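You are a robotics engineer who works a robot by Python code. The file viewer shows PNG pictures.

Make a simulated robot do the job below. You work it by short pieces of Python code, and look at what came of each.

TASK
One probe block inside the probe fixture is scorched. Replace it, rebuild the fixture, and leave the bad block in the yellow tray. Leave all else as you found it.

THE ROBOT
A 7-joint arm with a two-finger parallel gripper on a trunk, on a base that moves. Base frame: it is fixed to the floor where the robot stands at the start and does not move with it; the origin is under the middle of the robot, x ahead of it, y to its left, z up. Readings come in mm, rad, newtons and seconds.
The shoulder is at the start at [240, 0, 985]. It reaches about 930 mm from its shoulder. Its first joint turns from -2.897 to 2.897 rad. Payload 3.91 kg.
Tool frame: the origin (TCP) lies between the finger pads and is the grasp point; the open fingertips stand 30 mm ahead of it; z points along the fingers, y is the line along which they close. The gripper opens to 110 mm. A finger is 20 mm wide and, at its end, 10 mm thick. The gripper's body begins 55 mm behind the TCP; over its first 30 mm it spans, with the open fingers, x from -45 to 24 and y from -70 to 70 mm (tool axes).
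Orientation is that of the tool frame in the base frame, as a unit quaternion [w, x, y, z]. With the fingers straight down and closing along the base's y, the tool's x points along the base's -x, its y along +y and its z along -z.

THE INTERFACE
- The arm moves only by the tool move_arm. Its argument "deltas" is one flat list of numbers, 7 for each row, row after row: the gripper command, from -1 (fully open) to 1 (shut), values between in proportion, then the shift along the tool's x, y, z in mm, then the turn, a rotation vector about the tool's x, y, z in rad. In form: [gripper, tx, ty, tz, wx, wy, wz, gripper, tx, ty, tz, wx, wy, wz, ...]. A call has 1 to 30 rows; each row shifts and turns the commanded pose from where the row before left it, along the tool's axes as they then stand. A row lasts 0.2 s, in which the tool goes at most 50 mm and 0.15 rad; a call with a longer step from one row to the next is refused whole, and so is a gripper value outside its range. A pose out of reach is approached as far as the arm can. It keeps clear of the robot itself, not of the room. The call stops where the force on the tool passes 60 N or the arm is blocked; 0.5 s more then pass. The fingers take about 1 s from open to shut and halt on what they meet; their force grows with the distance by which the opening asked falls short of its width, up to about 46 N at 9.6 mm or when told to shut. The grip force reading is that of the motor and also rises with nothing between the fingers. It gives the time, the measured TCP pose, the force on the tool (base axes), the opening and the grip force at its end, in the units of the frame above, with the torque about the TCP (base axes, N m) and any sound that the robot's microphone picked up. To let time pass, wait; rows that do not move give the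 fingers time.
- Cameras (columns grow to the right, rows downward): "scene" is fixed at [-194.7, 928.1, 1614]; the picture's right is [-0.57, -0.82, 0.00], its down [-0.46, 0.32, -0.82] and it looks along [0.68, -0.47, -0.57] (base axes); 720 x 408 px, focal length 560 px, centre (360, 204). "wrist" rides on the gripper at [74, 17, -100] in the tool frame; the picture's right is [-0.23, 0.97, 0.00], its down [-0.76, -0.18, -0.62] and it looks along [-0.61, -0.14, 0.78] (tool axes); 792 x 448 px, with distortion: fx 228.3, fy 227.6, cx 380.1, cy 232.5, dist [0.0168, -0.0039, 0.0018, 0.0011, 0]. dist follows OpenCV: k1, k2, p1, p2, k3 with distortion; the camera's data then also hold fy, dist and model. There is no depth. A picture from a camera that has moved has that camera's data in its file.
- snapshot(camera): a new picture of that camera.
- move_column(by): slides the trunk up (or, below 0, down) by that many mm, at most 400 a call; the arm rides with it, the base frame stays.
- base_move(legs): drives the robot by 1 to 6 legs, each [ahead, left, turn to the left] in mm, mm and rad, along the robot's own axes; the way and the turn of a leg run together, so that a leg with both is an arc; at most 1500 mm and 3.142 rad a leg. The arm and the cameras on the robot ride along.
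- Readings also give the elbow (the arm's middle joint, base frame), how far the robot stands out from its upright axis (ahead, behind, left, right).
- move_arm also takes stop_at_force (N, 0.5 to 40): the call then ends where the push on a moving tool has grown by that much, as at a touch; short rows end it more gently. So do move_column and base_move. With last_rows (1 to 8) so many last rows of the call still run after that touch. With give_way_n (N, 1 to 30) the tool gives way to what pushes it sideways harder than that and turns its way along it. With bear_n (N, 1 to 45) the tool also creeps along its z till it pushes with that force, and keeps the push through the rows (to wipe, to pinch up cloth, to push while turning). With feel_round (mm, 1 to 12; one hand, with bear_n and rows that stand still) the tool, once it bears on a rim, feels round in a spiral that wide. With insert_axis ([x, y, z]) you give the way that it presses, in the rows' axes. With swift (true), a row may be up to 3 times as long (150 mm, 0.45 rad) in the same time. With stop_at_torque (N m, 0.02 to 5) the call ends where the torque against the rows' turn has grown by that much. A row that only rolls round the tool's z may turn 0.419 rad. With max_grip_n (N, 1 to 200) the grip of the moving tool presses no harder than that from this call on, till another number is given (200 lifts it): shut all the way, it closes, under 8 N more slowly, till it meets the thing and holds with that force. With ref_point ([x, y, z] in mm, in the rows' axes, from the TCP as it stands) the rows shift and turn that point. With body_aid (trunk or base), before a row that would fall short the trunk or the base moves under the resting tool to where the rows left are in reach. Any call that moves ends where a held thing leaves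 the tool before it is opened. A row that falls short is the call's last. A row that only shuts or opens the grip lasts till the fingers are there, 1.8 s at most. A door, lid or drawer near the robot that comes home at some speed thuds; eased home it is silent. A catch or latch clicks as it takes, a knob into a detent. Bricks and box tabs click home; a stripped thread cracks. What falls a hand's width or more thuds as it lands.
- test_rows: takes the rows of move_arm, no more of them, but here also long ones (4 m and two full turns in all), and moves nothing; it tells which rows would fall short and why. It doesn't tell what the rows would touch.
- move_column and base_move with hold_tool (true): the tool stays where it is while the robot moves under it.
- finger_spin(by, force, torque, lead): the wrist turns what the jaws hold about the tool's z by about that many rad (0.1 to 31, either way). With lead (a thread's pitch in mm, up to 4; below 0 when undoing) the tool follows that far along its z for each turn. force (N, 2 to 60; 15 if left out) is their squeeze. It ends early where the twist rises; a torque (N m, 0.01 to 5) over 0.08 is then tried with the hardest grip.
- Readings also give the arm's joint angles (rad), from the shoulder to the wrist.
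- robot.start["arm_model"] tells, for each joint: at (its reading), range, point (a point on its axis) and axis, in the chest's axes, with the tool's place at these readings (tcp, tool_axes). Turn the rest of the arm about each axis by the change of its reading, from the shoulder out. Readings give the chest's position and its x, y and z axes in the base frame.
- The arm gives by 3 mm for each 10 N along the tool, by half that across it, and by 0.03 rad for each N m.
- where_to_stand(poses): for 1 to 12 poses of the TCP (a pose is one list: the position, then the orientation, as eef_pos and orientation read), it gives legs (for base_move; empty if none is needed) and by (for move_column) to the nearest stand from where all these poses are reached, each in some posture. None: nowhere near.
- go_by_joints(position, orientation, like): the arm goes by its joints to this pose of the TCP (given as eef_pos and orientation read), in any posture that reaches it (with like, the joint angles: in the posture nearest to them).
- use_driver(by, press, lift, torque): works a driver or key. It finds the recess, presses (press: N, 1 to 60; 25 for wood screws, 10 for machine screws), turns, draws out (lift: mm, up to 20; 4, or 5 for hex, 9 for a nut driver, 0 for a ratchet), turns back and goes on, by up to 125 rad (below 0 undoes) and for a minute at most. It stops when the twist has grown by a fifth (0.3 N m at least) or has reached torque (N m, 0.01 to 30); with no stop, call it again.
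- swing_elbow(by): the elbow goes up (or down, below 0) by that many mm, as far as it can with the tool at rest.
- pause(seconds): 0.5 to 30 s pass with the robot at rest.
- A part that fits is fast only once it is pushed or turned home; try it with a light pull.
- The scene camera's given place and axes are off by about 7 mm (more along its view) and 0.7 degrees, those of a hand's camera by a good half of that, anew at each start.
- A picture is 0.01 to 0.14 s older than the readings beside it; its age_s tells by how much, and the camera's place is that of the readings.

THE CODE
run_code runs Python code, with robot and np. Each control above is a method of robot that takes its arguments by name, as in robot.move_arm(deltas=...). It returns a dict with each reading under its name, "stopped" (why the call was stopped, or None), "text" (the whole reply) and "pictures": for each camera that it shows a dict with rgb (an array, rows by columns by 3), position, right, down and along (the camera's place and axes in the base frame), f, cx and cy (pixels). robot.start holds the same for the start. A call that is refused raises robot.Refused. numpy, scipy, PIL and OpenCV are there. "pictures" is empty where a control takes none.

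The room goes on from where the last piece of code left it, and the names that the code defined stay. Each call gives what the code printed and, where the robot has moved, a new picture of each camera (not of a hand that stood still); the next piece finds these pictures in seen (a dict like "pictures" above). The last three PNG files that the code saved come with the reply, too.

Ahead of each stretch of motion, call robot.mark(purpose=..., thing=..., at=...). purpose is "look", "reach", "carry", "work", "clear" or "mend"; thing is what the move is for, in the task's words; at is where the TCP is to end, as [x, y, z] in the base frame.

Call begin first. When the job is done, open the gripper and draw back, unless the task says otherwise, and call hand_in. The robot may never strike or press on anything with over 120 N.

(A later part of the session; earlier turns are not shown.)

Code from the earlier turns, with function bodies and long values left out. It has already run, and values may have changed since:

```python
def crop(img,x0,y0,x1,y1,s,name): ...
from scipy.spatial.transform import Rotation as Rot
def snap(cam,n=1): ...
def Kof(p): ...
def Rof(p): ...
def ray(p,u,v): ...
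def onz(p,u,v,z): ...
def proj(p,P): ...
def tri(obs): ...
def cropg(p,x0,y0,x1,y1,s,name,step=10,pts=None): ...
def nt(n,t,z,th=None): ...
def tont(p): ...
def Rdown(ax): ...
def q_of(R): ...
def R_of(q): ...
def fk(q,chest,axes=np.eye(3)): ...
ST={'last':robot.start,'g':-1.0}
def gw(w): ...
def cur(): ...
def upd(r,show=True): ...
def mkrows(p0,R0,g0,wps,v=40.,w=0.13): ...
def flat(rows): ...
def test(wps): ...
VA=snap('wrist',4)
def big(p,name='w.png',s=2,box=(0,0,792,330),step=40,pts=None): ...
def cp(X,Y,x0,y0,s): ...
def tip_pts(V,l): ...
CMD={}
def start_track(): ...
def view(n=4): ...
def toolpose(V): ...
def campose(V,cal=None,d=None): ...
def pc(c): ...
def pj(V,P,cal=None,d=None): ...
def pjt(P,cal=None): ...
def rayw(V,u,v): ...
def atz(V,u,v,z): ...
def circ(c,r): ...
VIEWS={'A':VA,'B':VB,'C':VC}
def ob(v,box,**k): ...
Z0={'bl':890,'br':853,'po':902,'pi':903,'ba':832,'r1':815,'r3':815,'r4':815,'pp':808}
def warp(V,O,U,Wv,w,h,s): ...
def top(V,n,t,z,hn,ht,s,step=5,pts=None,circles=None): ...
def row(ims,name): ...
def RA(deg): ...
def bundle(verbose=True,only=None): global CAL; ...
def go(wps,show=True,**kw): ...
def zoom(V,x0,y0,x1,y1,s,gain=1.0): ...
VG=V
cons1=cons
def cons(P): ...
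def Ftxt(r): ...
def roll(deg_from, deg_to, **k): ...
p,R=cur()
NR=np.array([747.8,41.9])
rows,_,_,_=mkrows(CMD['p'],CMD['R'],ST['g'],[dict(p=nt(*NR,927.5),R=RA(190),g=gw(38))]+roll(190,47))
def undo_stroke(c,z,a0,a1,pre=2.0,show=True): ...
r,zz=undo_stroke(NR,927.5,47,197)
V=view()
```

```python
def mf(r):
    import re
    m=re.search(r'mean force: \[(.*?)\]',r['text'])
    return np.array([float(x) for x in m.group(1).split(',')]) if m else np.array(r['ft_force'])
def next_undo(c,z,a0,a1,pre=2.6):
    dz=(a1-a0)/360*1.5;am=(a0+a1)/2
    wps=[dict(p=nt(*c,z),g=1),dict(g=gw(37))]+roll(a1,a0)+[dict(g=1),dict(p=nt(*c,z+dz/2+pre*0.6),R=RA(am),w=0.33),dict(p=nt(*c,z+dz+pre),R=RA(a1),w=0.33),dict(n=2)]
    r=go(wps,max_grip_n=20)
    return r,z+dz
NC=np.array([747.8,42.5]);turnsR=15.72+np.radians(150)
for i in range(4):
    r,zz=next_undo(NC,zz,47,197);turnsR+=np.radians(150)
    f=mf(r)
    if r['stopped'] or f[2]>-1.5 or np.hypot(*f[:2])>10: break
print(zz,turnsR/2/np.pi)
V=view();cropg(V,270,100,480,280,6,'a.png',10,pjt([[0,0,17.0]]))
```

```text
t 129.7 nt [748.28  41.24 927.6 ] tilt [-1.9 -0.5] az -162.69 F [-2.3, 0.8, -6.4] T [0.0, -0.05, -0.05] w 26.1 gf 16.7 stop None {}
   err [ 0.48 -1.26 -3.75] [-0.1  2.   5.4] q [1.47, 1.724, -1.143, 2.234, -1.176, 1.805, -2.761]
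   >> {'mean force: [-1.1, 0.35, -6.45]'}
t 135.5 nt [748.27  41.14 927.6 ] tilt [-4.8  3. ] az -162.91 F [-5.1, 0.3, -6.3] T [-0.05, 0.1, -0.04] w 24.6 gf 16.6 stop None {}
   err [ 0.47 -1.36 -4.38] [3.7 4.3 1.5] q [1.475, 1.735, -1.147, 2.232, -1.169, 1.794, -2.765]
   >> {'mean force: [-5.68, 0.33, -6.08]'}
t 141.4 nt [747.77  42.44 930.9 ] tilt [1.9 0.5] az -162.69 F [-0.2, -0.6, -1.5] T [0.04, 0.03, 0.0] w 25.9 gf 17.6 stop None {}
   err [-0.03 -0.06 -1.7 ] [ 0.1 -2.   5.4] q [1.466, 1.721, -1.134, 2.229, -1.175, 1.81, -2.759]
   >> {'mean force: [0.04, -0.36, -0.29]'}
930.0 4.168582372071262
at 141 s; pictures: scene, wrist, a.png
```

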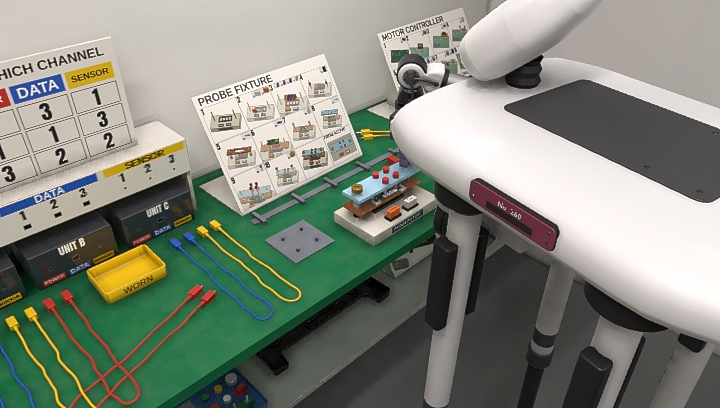

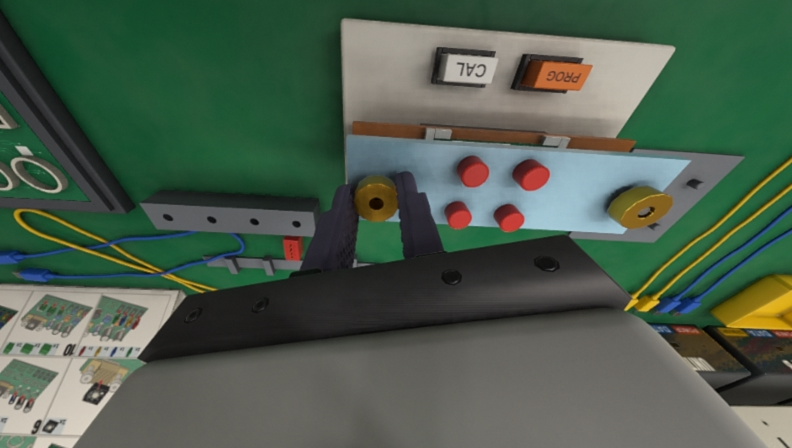

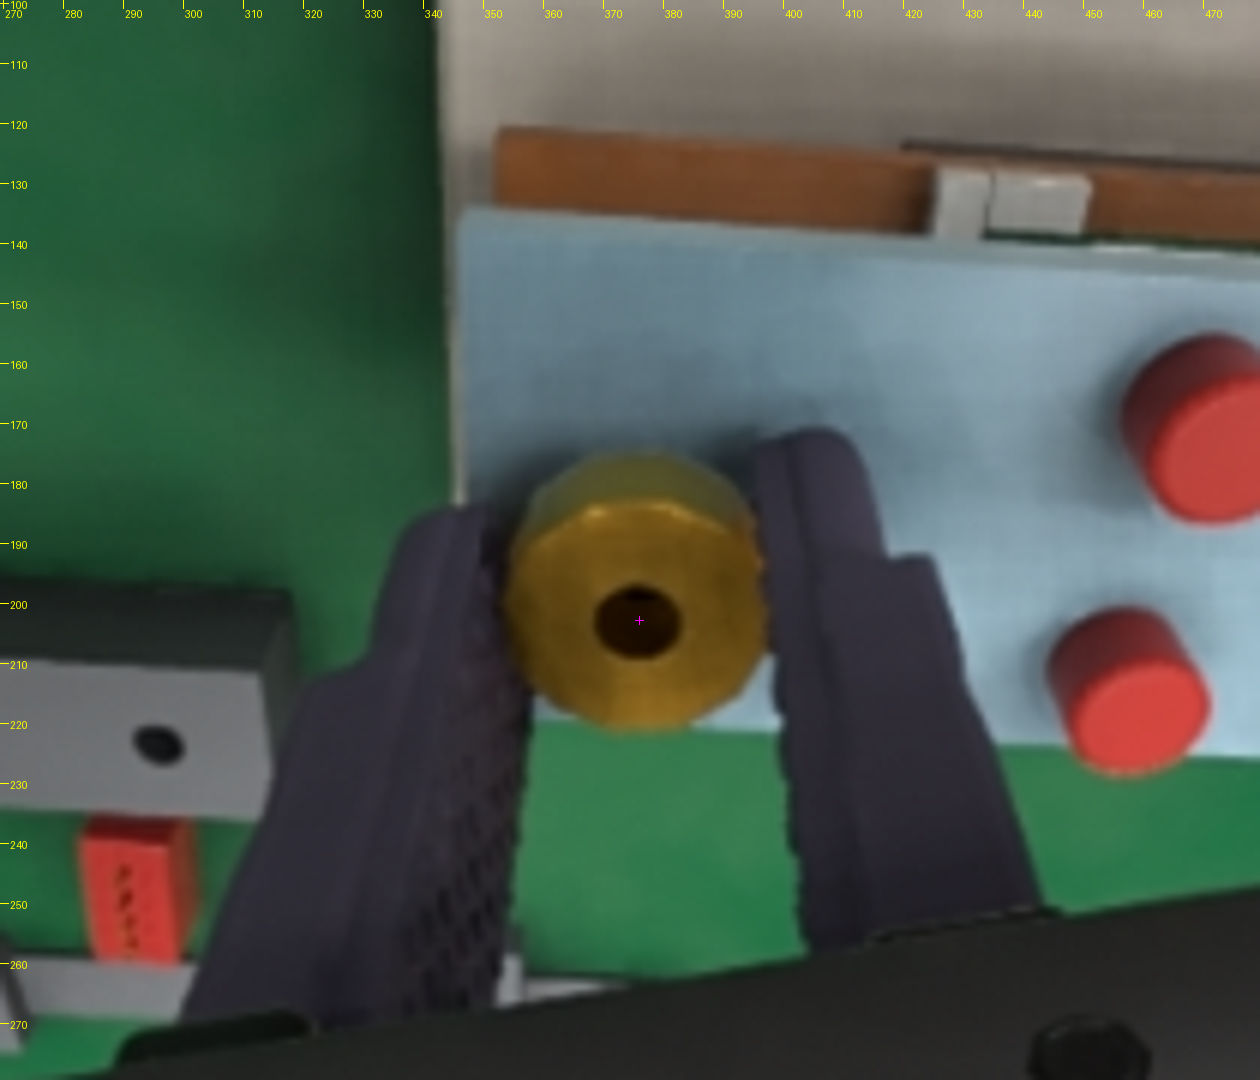

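```python
PEG={k:atz(VA,*cp(*xy,280,30,5),811.2) for k,xy in dict(A=(283,380),B=(556,301),D=(608,584),C=(369,644)).items()}
print({k:v.round(1) for k,v in PEG.items()})
robot.mark(purpose='carry',thing='right nut to its parking peg',at=list(nt(*PEG['B'][:2],833)))
r=go([dict(p=nt(*NC,945),v=4)],stop_at_force=8)
if not r['stopped']:
    r=go([dict(p=nt(750,60,965),R=RA(180),v=20),dict(p=nt(790,260,960),R=RA(120),v=40,w=0.14),dict(p=nt(815,360,900),R=RA(95),v=35),dict(p=nt(*PEG['B'][:2],870),R=RA(90),v=20),dict(p=nt(*PEG['B'][:2],850),v=10)])
    V=view();big(V)
    top(V,792,349,811.2,65,65,8,step=10,circles=[(p[0],p[1],3.5) for p in PEG.values()]).save('b.png')
```

```text
{'A': array([764.3, 377.3, 811.2]), 'B': array([819.5, 378. , 811.2]), 'D': array([820.2, 323.4, 811.2]), 'C': array([765. , 322.5, 811.2])}
t 142.6 nt [748.28  41.85 944.5 ] tilt [1.5 2.4] az -163.05 F [-1.0, -0.3, -0.4] T [-0.01, -0.03, -0.01] w 25.9 gf 17.9 stop None {}
   err [ 0.48 -0.65 -0.5 ] [ 2.1 -1.9 -0.9] q [1.494, 1.799, -1.136, 2.213, -1.121, 1.763, -2.786]
t 146.8 nt [818.76 376.94 851.  ] tilt [-1.3 -1.5] az 90.09 F [-0.3, -0.6, -0.7] T [-0.01, 0.06, 0.03] w 25.9 gf 16.9 stop None {}
   err [-0.75 -1.08  1.  ] [-1.3  1.5  1.6] q [0.483, 1.878, -1.525, 2.105, -1.283, 1.456, -0.122]
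at 147 s; pictures: scene, wrist, w.png, b.png
```

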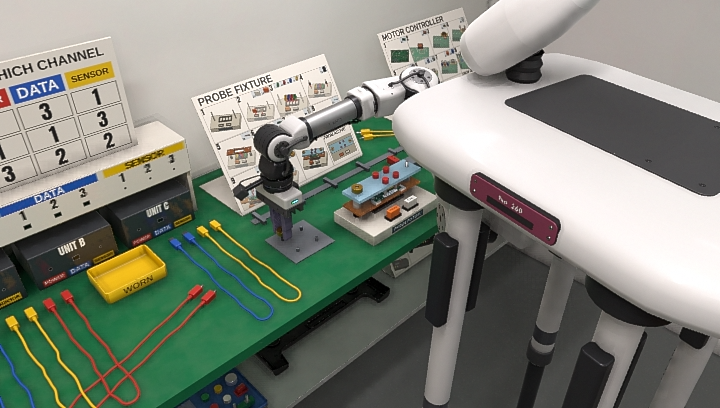

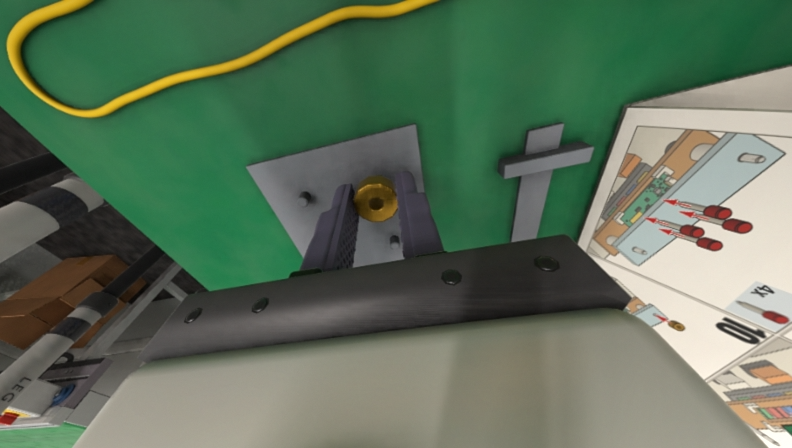

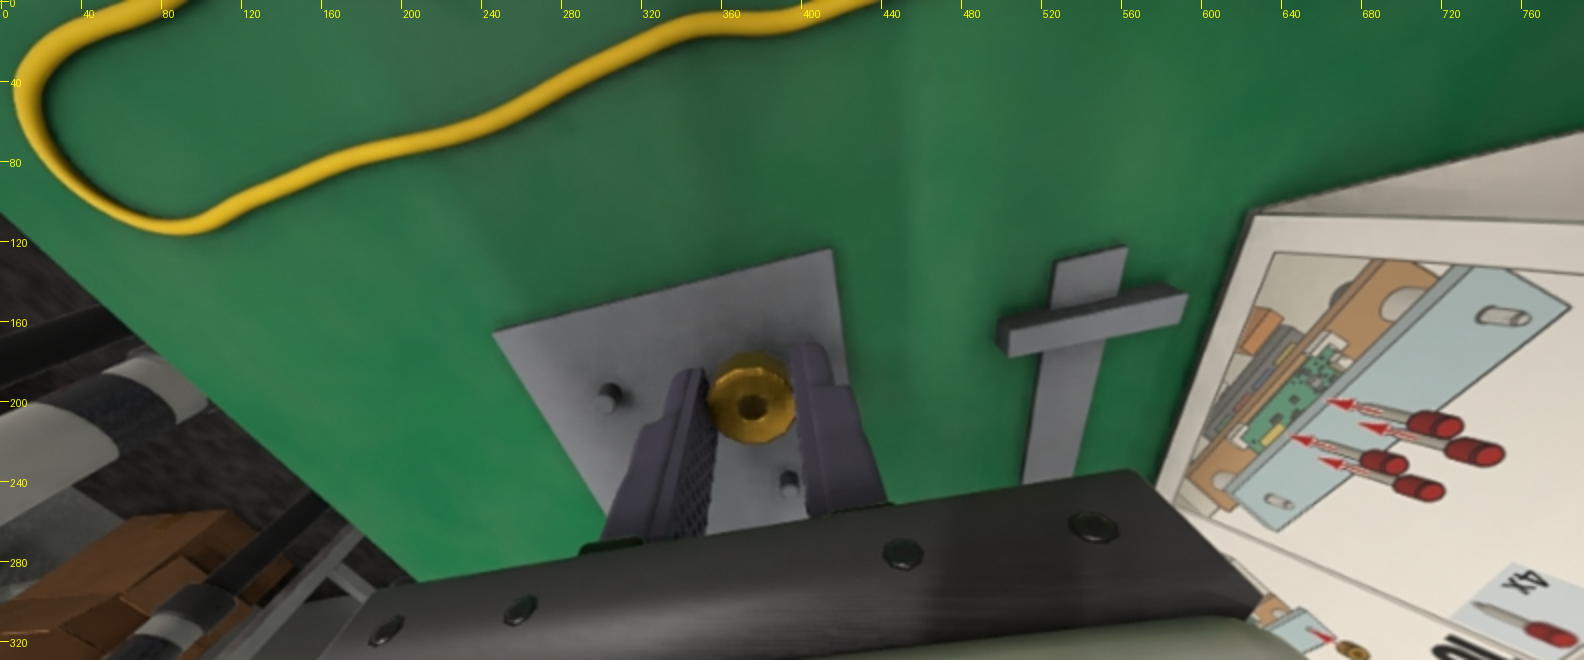

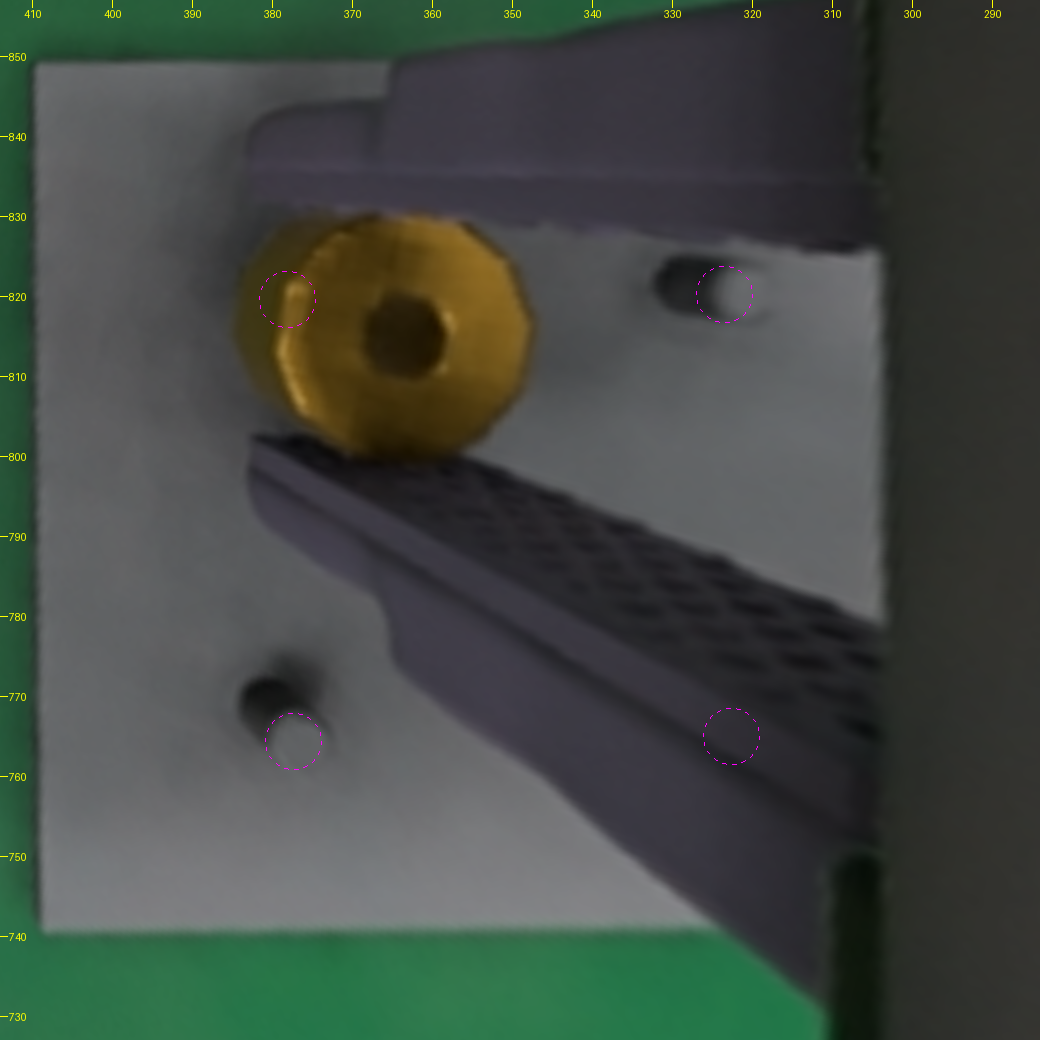

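```python
VI=V
cropg(VI,235,110,435,260,7,'a.png',10)
cropg(VI,485,110,605,200,7,'b.png',10)
```

```text
at 147 s; pictures: a.png, b.png
```

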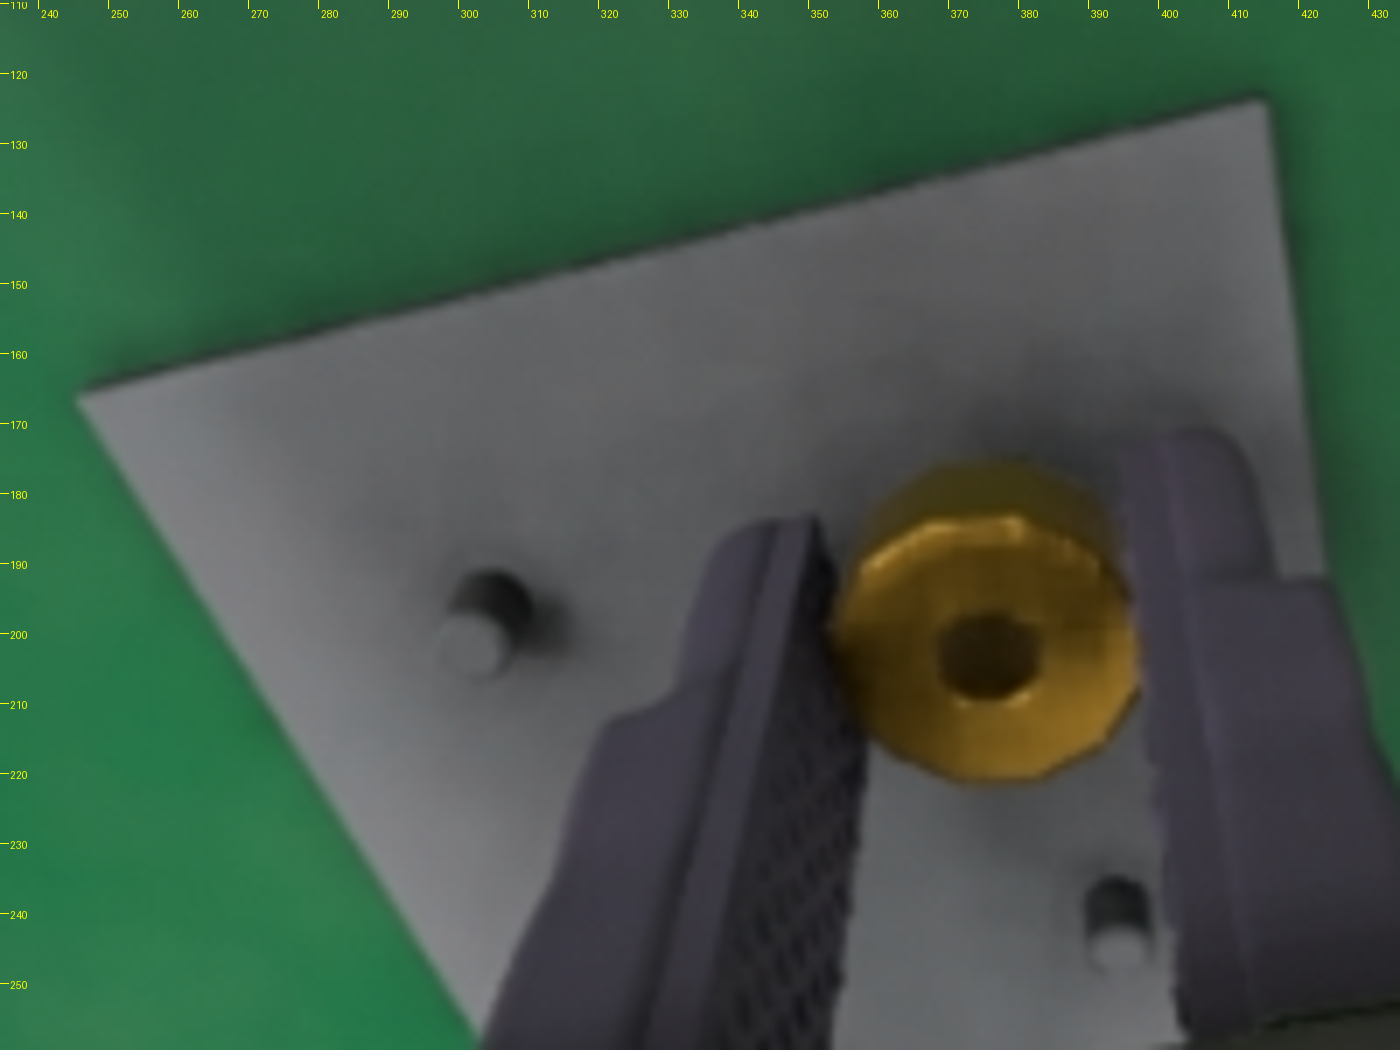

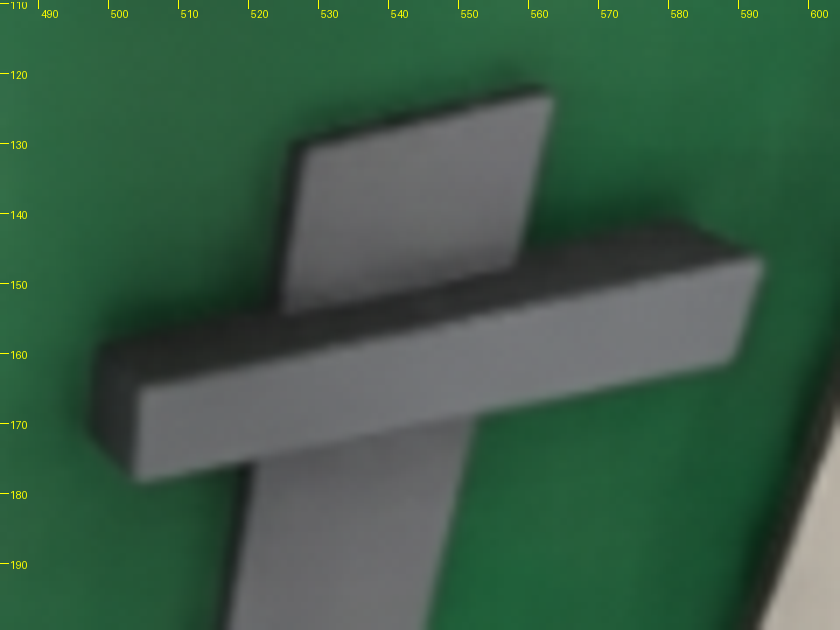

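```python
VIEWS['I']=VI
ob('I',(235,110,7),pp_a=(74,400),pp_b=(1268,98),pegA=(474,646),pegD=(1119,950))
ob('I',(485,110,7),r1_a=(139,388),r1_c=(134,485),r1_b=(767,257),r1_d=(734,362))
ob('A',(280,30,5),pegB=(556,301),pegD=(608,584),pegC=(369,644))
cons2=cons
def cons(P):
    r=cons2(P)
    for k in 'BCD': r.append((P['peg'+k][2]-P['pegA'][2])/.1)
    r.extend(((P['pegB']-P['pegA'])-(P['pegD']-P['pegC']))[:2]/.1)
    return r
bundle(only=('peg','pp','r1','post'))
def tool(V):
    o,R=campose(V);p,R0=V['tp'];d=V.get('d',np.zeros(6));return p+d[:3],Rot.from_rotvec(d[3:]/1000).as_matrix()@R0
def tpt(V,x):
    p,R=tool(V);return p+R@np.array(x,float)
print(tpt(VI,[0,0,30]),tont(CMD['p']))
print(pjt([[0,0,17],[0,0,16]]),cp(990,655,235,110,7))
```

```text
cal [-5.95  1.44 -0.19  1.97  2.57  0.61] sd [0.32 0.17 0.49 0.68 1.34 1.15] finger [9.89 0.84] cost 57.5
big [('A', 'bl_b', [-1.8, 0.6]), ('G', 'r5_a', [-0.0, 2.3]), ('I', 'pegD', [-0.3, -1.9])]
fing 0.8 cons 1.2
A [-0.11 -0.13  0.53 -0.17 -0.22 -0.58] [798.26 340.32 966.65]
B [-0.46 -0.3   0.46  0.13  0.37  0.3 ] [775.9  167.56 963.51]
C [ 0.28  0.07 -0.21  0.23 -0.01 -0.04] [748.46  20.13 965.29]
D [ 0.83  0.35 -0.03 -0.34 -0.24 -0.23] [746.76  42.13 924.04]
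E [-0.09  0.06 -0.08 -0.01  0.16 -0.25] [747.94  41.47 923.99]
F [ 0.12  0.39  0.24 -0.03 -0.08  0.25] [747.76  42.09 924.97]
G [-0.1  -0.53 -0.29  0.2   0.15 -0.13] [748.1   42.27 926.82]
I [-0.27  0.06 -0.61  0.12  0.11  0.13] [818.6  377.23 850.19]
postL [746.5 212.6 907.6] [0.3 0.4 0.8]
postR [747.8  41.9 907.6] [0.2 0.4 0.8]
r1_a [900.5 372.6 810.4] [0.4 0.4 0.7]
r1_c [900.7 363.1 810.4] [0.4 0.4 0.7]
r1_b [950.2 373.  810.4] [0.5 0.4 0.7]
r1_d [950.5 363.6 810.4] [0.5 0.4 0.7]
pp_a [734.6 406.6 802.6] [0.5 0.4 0.7]
pp_b [849.7 407.6 802.6] [0.4 0.4 0.7]
pp_d [850.6 292.7 802.6] [0.4 0.5 0.7]
pp_c [735.6 291.7 802.6] [0.4 0.5 0.7]
pegA [764.9 377.1 811.6] [0.4 0.4 0.6]
pegD [820.3 322.9 811.6] [0.3 0.5 0.6]
pegB [819.8 377.7 811.6] [0.4 0.4 0.6]
pegC [765.3 322.3 811.6] [0.4 0.5 0.6]
[818.56158592 377.19616631 820.18761459] [819.50638519 378.01416374 850.        ]
[[376.05182742 202.90189428]
 [376.02686268 203.78028218]] (375.92857142857144, 203.07142857142856)
at 147 s; pictures: none, as the robot has not moved
```

```python
r=go([dict(p=nt(820.5,378.3,844),v=3),dict(p=nt(820.5,378.3,830),v=2)],stop_at_force=4)
V=view();print(tpt(V,[0,0,30]));cropg(V,270,100,480,280,6,'a.png',10,pjt([[0,0,17.0]]))
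```

```text
t 149.3 nt [819.91 376.54 835.6 ] tilt [-1.5  1.3] az 90.26 F [1.0, 0.6, -0.3] T [-0.01, 0.0, -0.02] w 25.9 gf 17.8 stop stopped in row 10: the force on the tool changed by as much as was asked; the commanded pose now lies on the row's line, as far along as the tool got {}
   err [-0.59 -1.76  0.  ] [1.5 1.3 4.5] q [0.475, 1.861, -1.559, 2.11, -1.314, 1.435, -0.119]
[820.16655635 376.55966392 805.11011887]
at 149 s; pictures: scene, wrist, a.png
```

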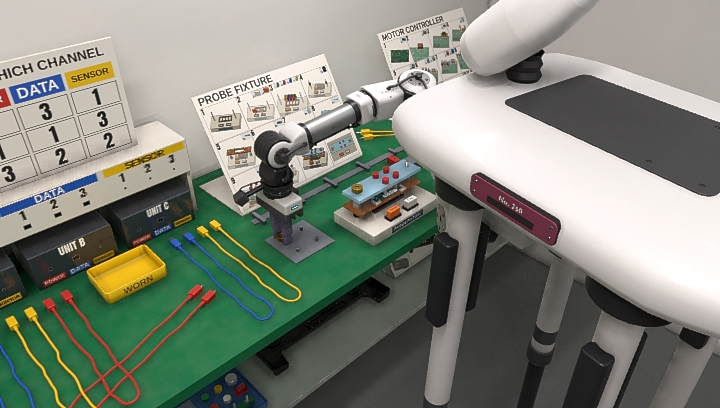

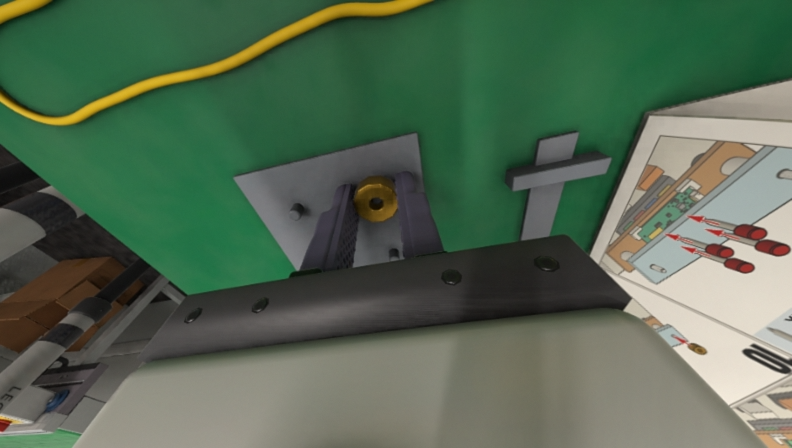

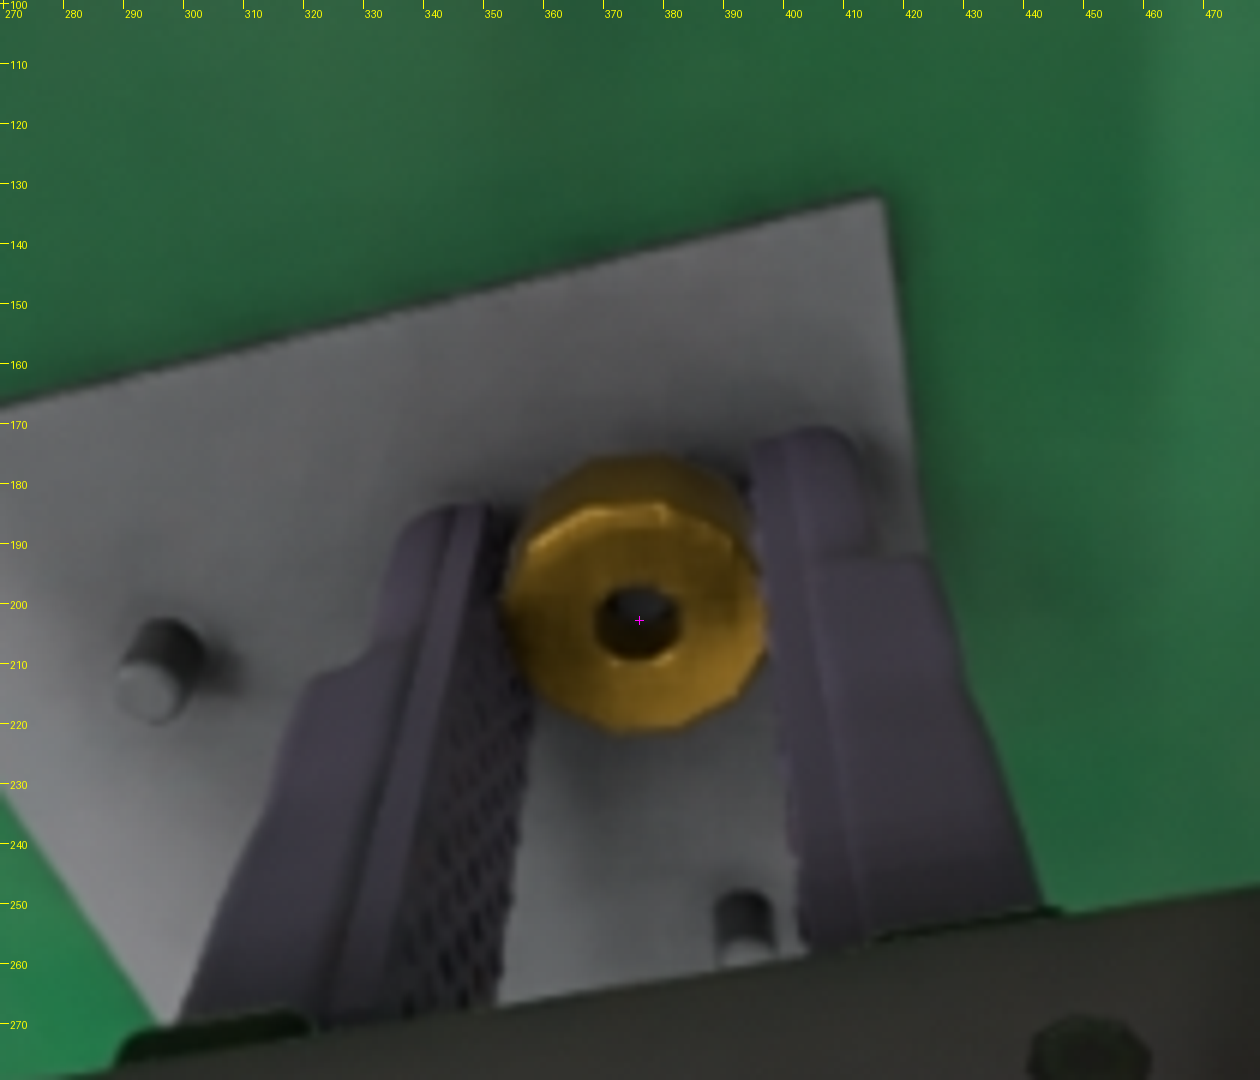

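```python
PARK={'nutR':(820.1,376.6,835.3)}
NL=np.array([746.5,212.6])
robot.mark(purpose='clear',thing='right nut',at=list(nt(820.5,378.3,860)))
r=go([dict(g=gw(40)),dict(p=nt(820.5,378.3,862),v=15)],show=False)
robot.mark(purpose='reach',thing='left nut of the probe fixture',at=list(nt(*NL,924.5)))
wps=[dict(p=nt(800,330,930),R=RA(75),v=40),dict(p=nt(760,240,955),R=RA(52),v=35),dict(p=nt(*NL,946),R=RA(45.5),v=15),dict(p=nt(*NL,924.5),v=8)]
rows,_,_,_=mkrows(CMD['p'],CMD['R'],ST['g'],wps+roll(45.5,225.5));print(len(rows),robot.test_rows(deltas=flat(rows[:30]))['text'])
r=go(wps);print(r["joints allow a turn about the tool's z of"],r['elbow'])
V=view();print(tpt(V,[0,0,17]));cropg(V,270,100,480,280,6,'a.png',10,pjt([[0,0,17.0]]))
```

```text
23 every row is in reach
t 153.6 nt [746.37 212.76 924.1 ] tilt [3.6 1.8] az 45.37 F [-0.5, -0.1, 0.2] T [-0.01, 0.03, 0.0] w 40.0 gf 0.0 stop None {}
   err [-0.13  0.16 -0.4 ] [ 1.2 -3.8 -2.3] q [1.105, 1.897, -1.204, 2.386, -1.087, 1.571, 0.384]
[1.047, -3.491] [589.4, -13.5, 1111.7]
[746.61706474 212.11784468 906.99071658]
at 154 s; pictures: scene, wrist, a.png
```

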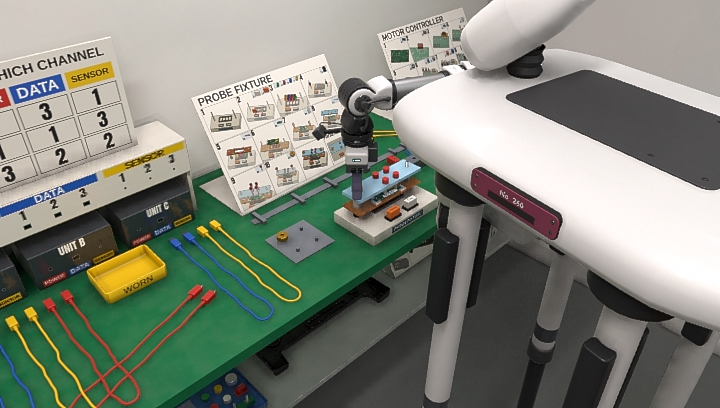

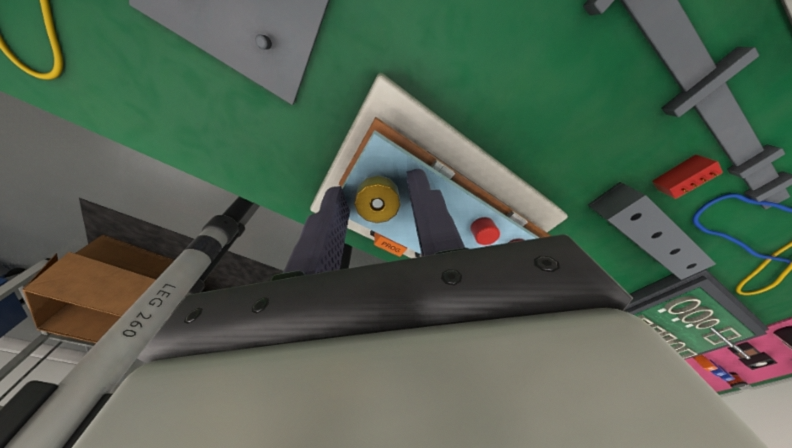

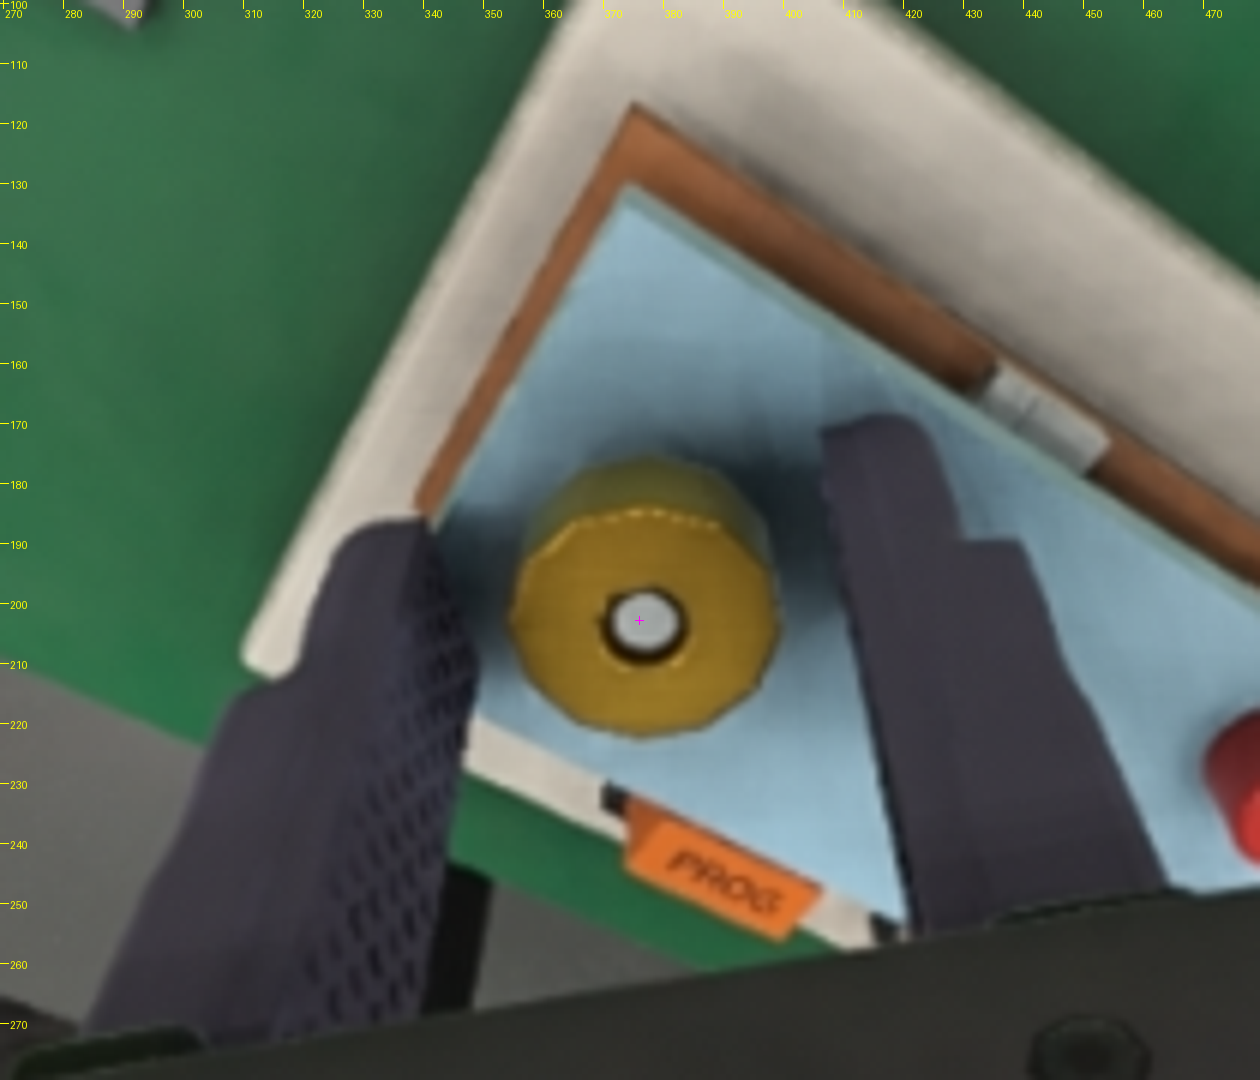

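```python
VJ=V
robot.mark(purpose='work',thing='left nut of the probe fixture',at=list(nt(*NL,930)))
r,zz=undo_stroke(NL,924.5,45.5,225.5,pre=1.5);turnsL=180
print(r['elbow'])
if not r['stopped'] and np.hypot(*mf(r)[:2])<10:
  for i in range(3):
    r,zz=next_undo(NL,zz-0.08,15.5,225.5,pre=1.8);turnsL+=210
    f=mf(r);print(r['elbow'])
    if r['stopped'] or np.hypot(*f[:2])>10 or f[2]>-1.0: break
print(zz,turnsL/360)
V=view();cropg(V,270,100,480,280,6,'a.png',10,pjt([[0,0,17.0]]))
```

```text
t 157.4 nt [746.96 211.44 925.  ] tilt [1.8 0.9] az -134.63 F [-0.5, -0.3, -2.1] T [-0.01, 0.03, 0.04] w 26.3 gf 16.9 stop None {}
   err [ 0.46 -1.16 -1.75] [ 0.6 -1.9 -2.3] q [1.025, 1.705, -1.14, 2.384, -1.161, 1.758, -2.67]
   >> {'mean force: [-0.89, -0.63, -2.39]'}
[621.2, -13.8, 1047.1]
t 165.1 nt [747.08 211.52 925.5 ] tilt [0.8 2.7] az -134.22 F [-0.3, -0.1, -3.1] T [0.02, 0.03, 0.0] w 24.4 gf 17.1 stop None {}
   err [ 0.58 -1.08 -2.34] [ 2.5 -1.3  4.9] q [1.037, 1.733, -1.148, 2.382, -1.147, 1.73, -2.686]
   >> {'mean force: [-1.14, -0.44, -4.2]'}
[615.9, -15.4, 1060.6]
t 172.6 nt [746.29 211.65 927.5 ] tilt [-1.8 -0.9] az -134.48 F [0.0, -0.7, -5.3] T [0.01, 0.01, 0.03] w 25.8 gf 17.5 stop None {}
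   err [-0.21 -0.95 -1.14] [-0.6  1.9  0.4] q [1.037, 1.74, -1.147, 2.379, -1.141, 1.731, -2.683]
   >> {'mean force: [-0.28, -0.61, -6.56]'}
[613.3, -13.9, 1058.4]
t 180.0 nt [747.47 211.46 928.1 ] tilt [-1.8 -0.9] az -134.63 F [-1.5, 0.1, -6.6] T [-0.01, -0.03, -0.03] w 24.5 gf 16.8 stop None {}
   err [ 0.97 -1.14 -1.33] [-0.6  1.9 -2.3] q [1.023, 1.717, -1.129, 2.374, -1.143, 1.761, -2.672]
   >> {'mean force: [-0.73, -0.15, -6.38]'}
[619.7, -9.1, 1052.5]
927.6349999999999 2.25
at 180 s; pictures: scene, wrist, a.png
```

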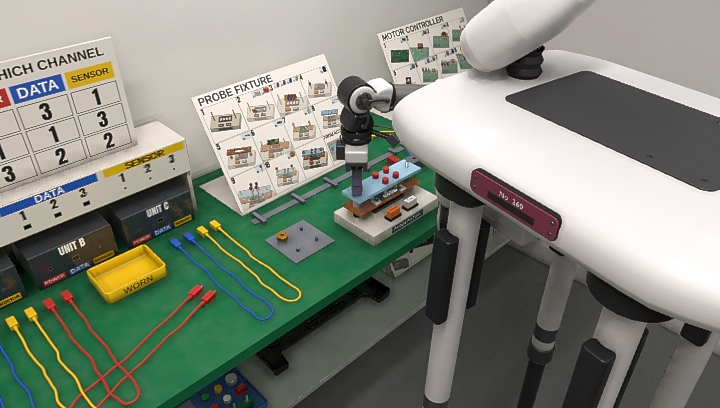

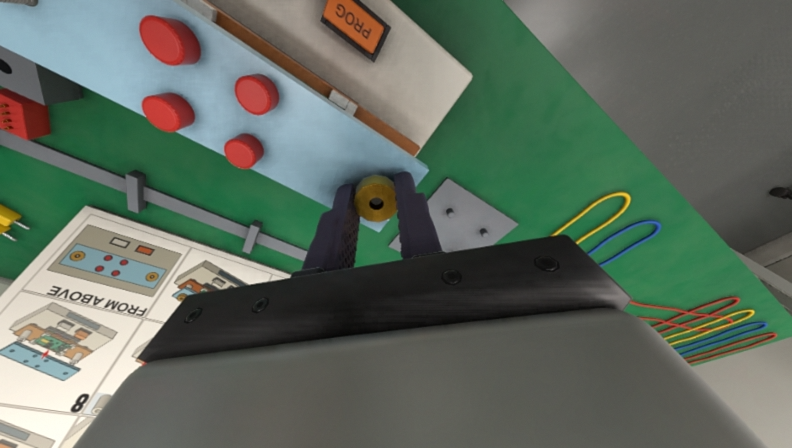

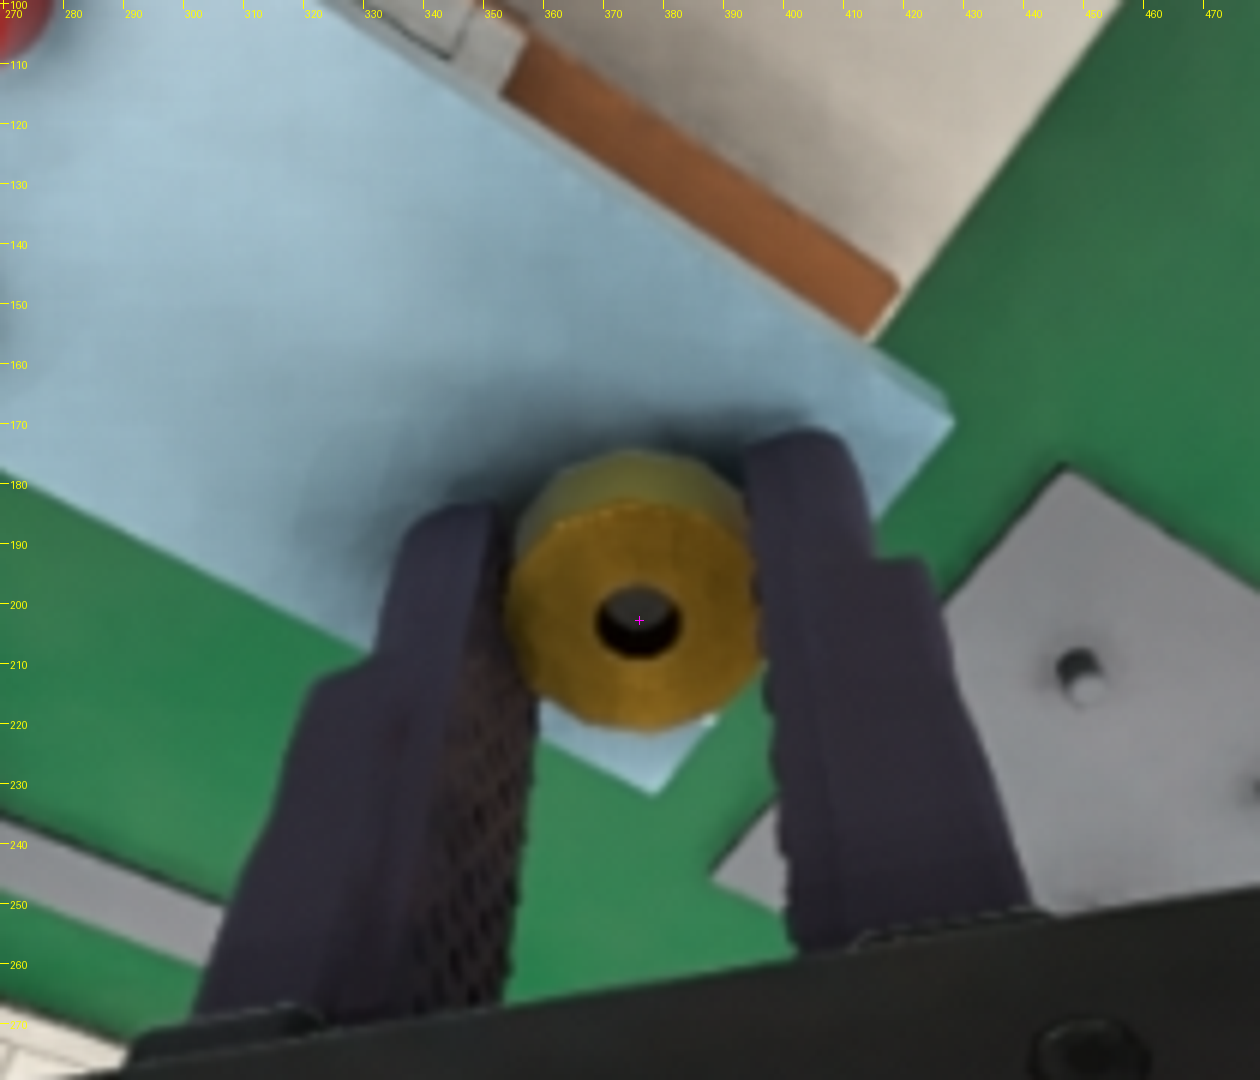

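```python
VK=V
for i in range(4):
    r,zz=next_undo(NL,zz-0.1,15.5,225.5,pre=2.0);turnsL+=210
    f=mf(r)
    if r['stopped'] or np.hypot(*f[:2])>10 or f[2]>-1.3: break
print(zz,turnsL/360)
V=view();cropg(V,270,100,480,280,6,'a.png',10,pjt([[0,0,17.0]]))
```

```text
t 187.6 nt [747.47 211.46 928.5 ] tilt [-5.4  1.7] az -134.63 F [-0.2, -0.1, -3.9] T [-0.03, 0.01, -0.04] w 26.1 gf 16.4 stop None {}
   err [ 0.97 -1.14 -1.91] [ 2.6  5.  -2.3] q [1.037, 1.742, -1.14, 2.375, -1.134, 1.733, -2.684]
   >> {'mean force: [-0.93, -0.07, -4.09]'}
t 194.9 nt [746.39 211.64 930.  ] tilt [-0.8 -2.7] az -134.37 F [-1.5, -2.1, -3.6] T [-0.12, 0.08, -0.02] w 24.4 gf 16.6 stop None {}
   err [-0.11 -0.96 -1.18] [-2.5  1.3  2.2] q [1.025, 1.721, -1.121, 2.374, -1.138, 1.766, -2.674]
   >> {'mean force: [-1.29, -3.58, -2.06]'}
t 202.4 nt [748.15 211.85 930.8 ] tilt [1.8 0.9] az -134.37 F [-1.9, 1.4, -5.0] T [0.01, 0.01, -0.01] w 25.8 gf 17.5 stop None {}
   err [ 1.65 -0.75 -1.16] [ 0.6 -1.9  2.2] q [1.031, 1.737, -1.134, 2.375, -1.138, 1.74, -2.684]
   >> {'mean force: [-0.86, -0.67, -4.5]'}
t 209.9 nt [746.8  211.67 932.7 ] tilt [-1.8  3.5] az -134.53 F [0.7, -0.8, -0.3] T [0.02, -0.01, 0.0] w 26.0 gf 17.6 stop None {}
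   err [ 0.3  -0.93 -0.03] [ 3.8  1.2 -0.5] q [1.019, 1.71, -1.119, 2.37, -1.138, 1.772, -2.67]
   >> {'mean force: [0.33, -0.68, -0.33]'}
930.7349999999998 4.583333333333333
at 210 s; pictures: scene, wrist, a.png
```

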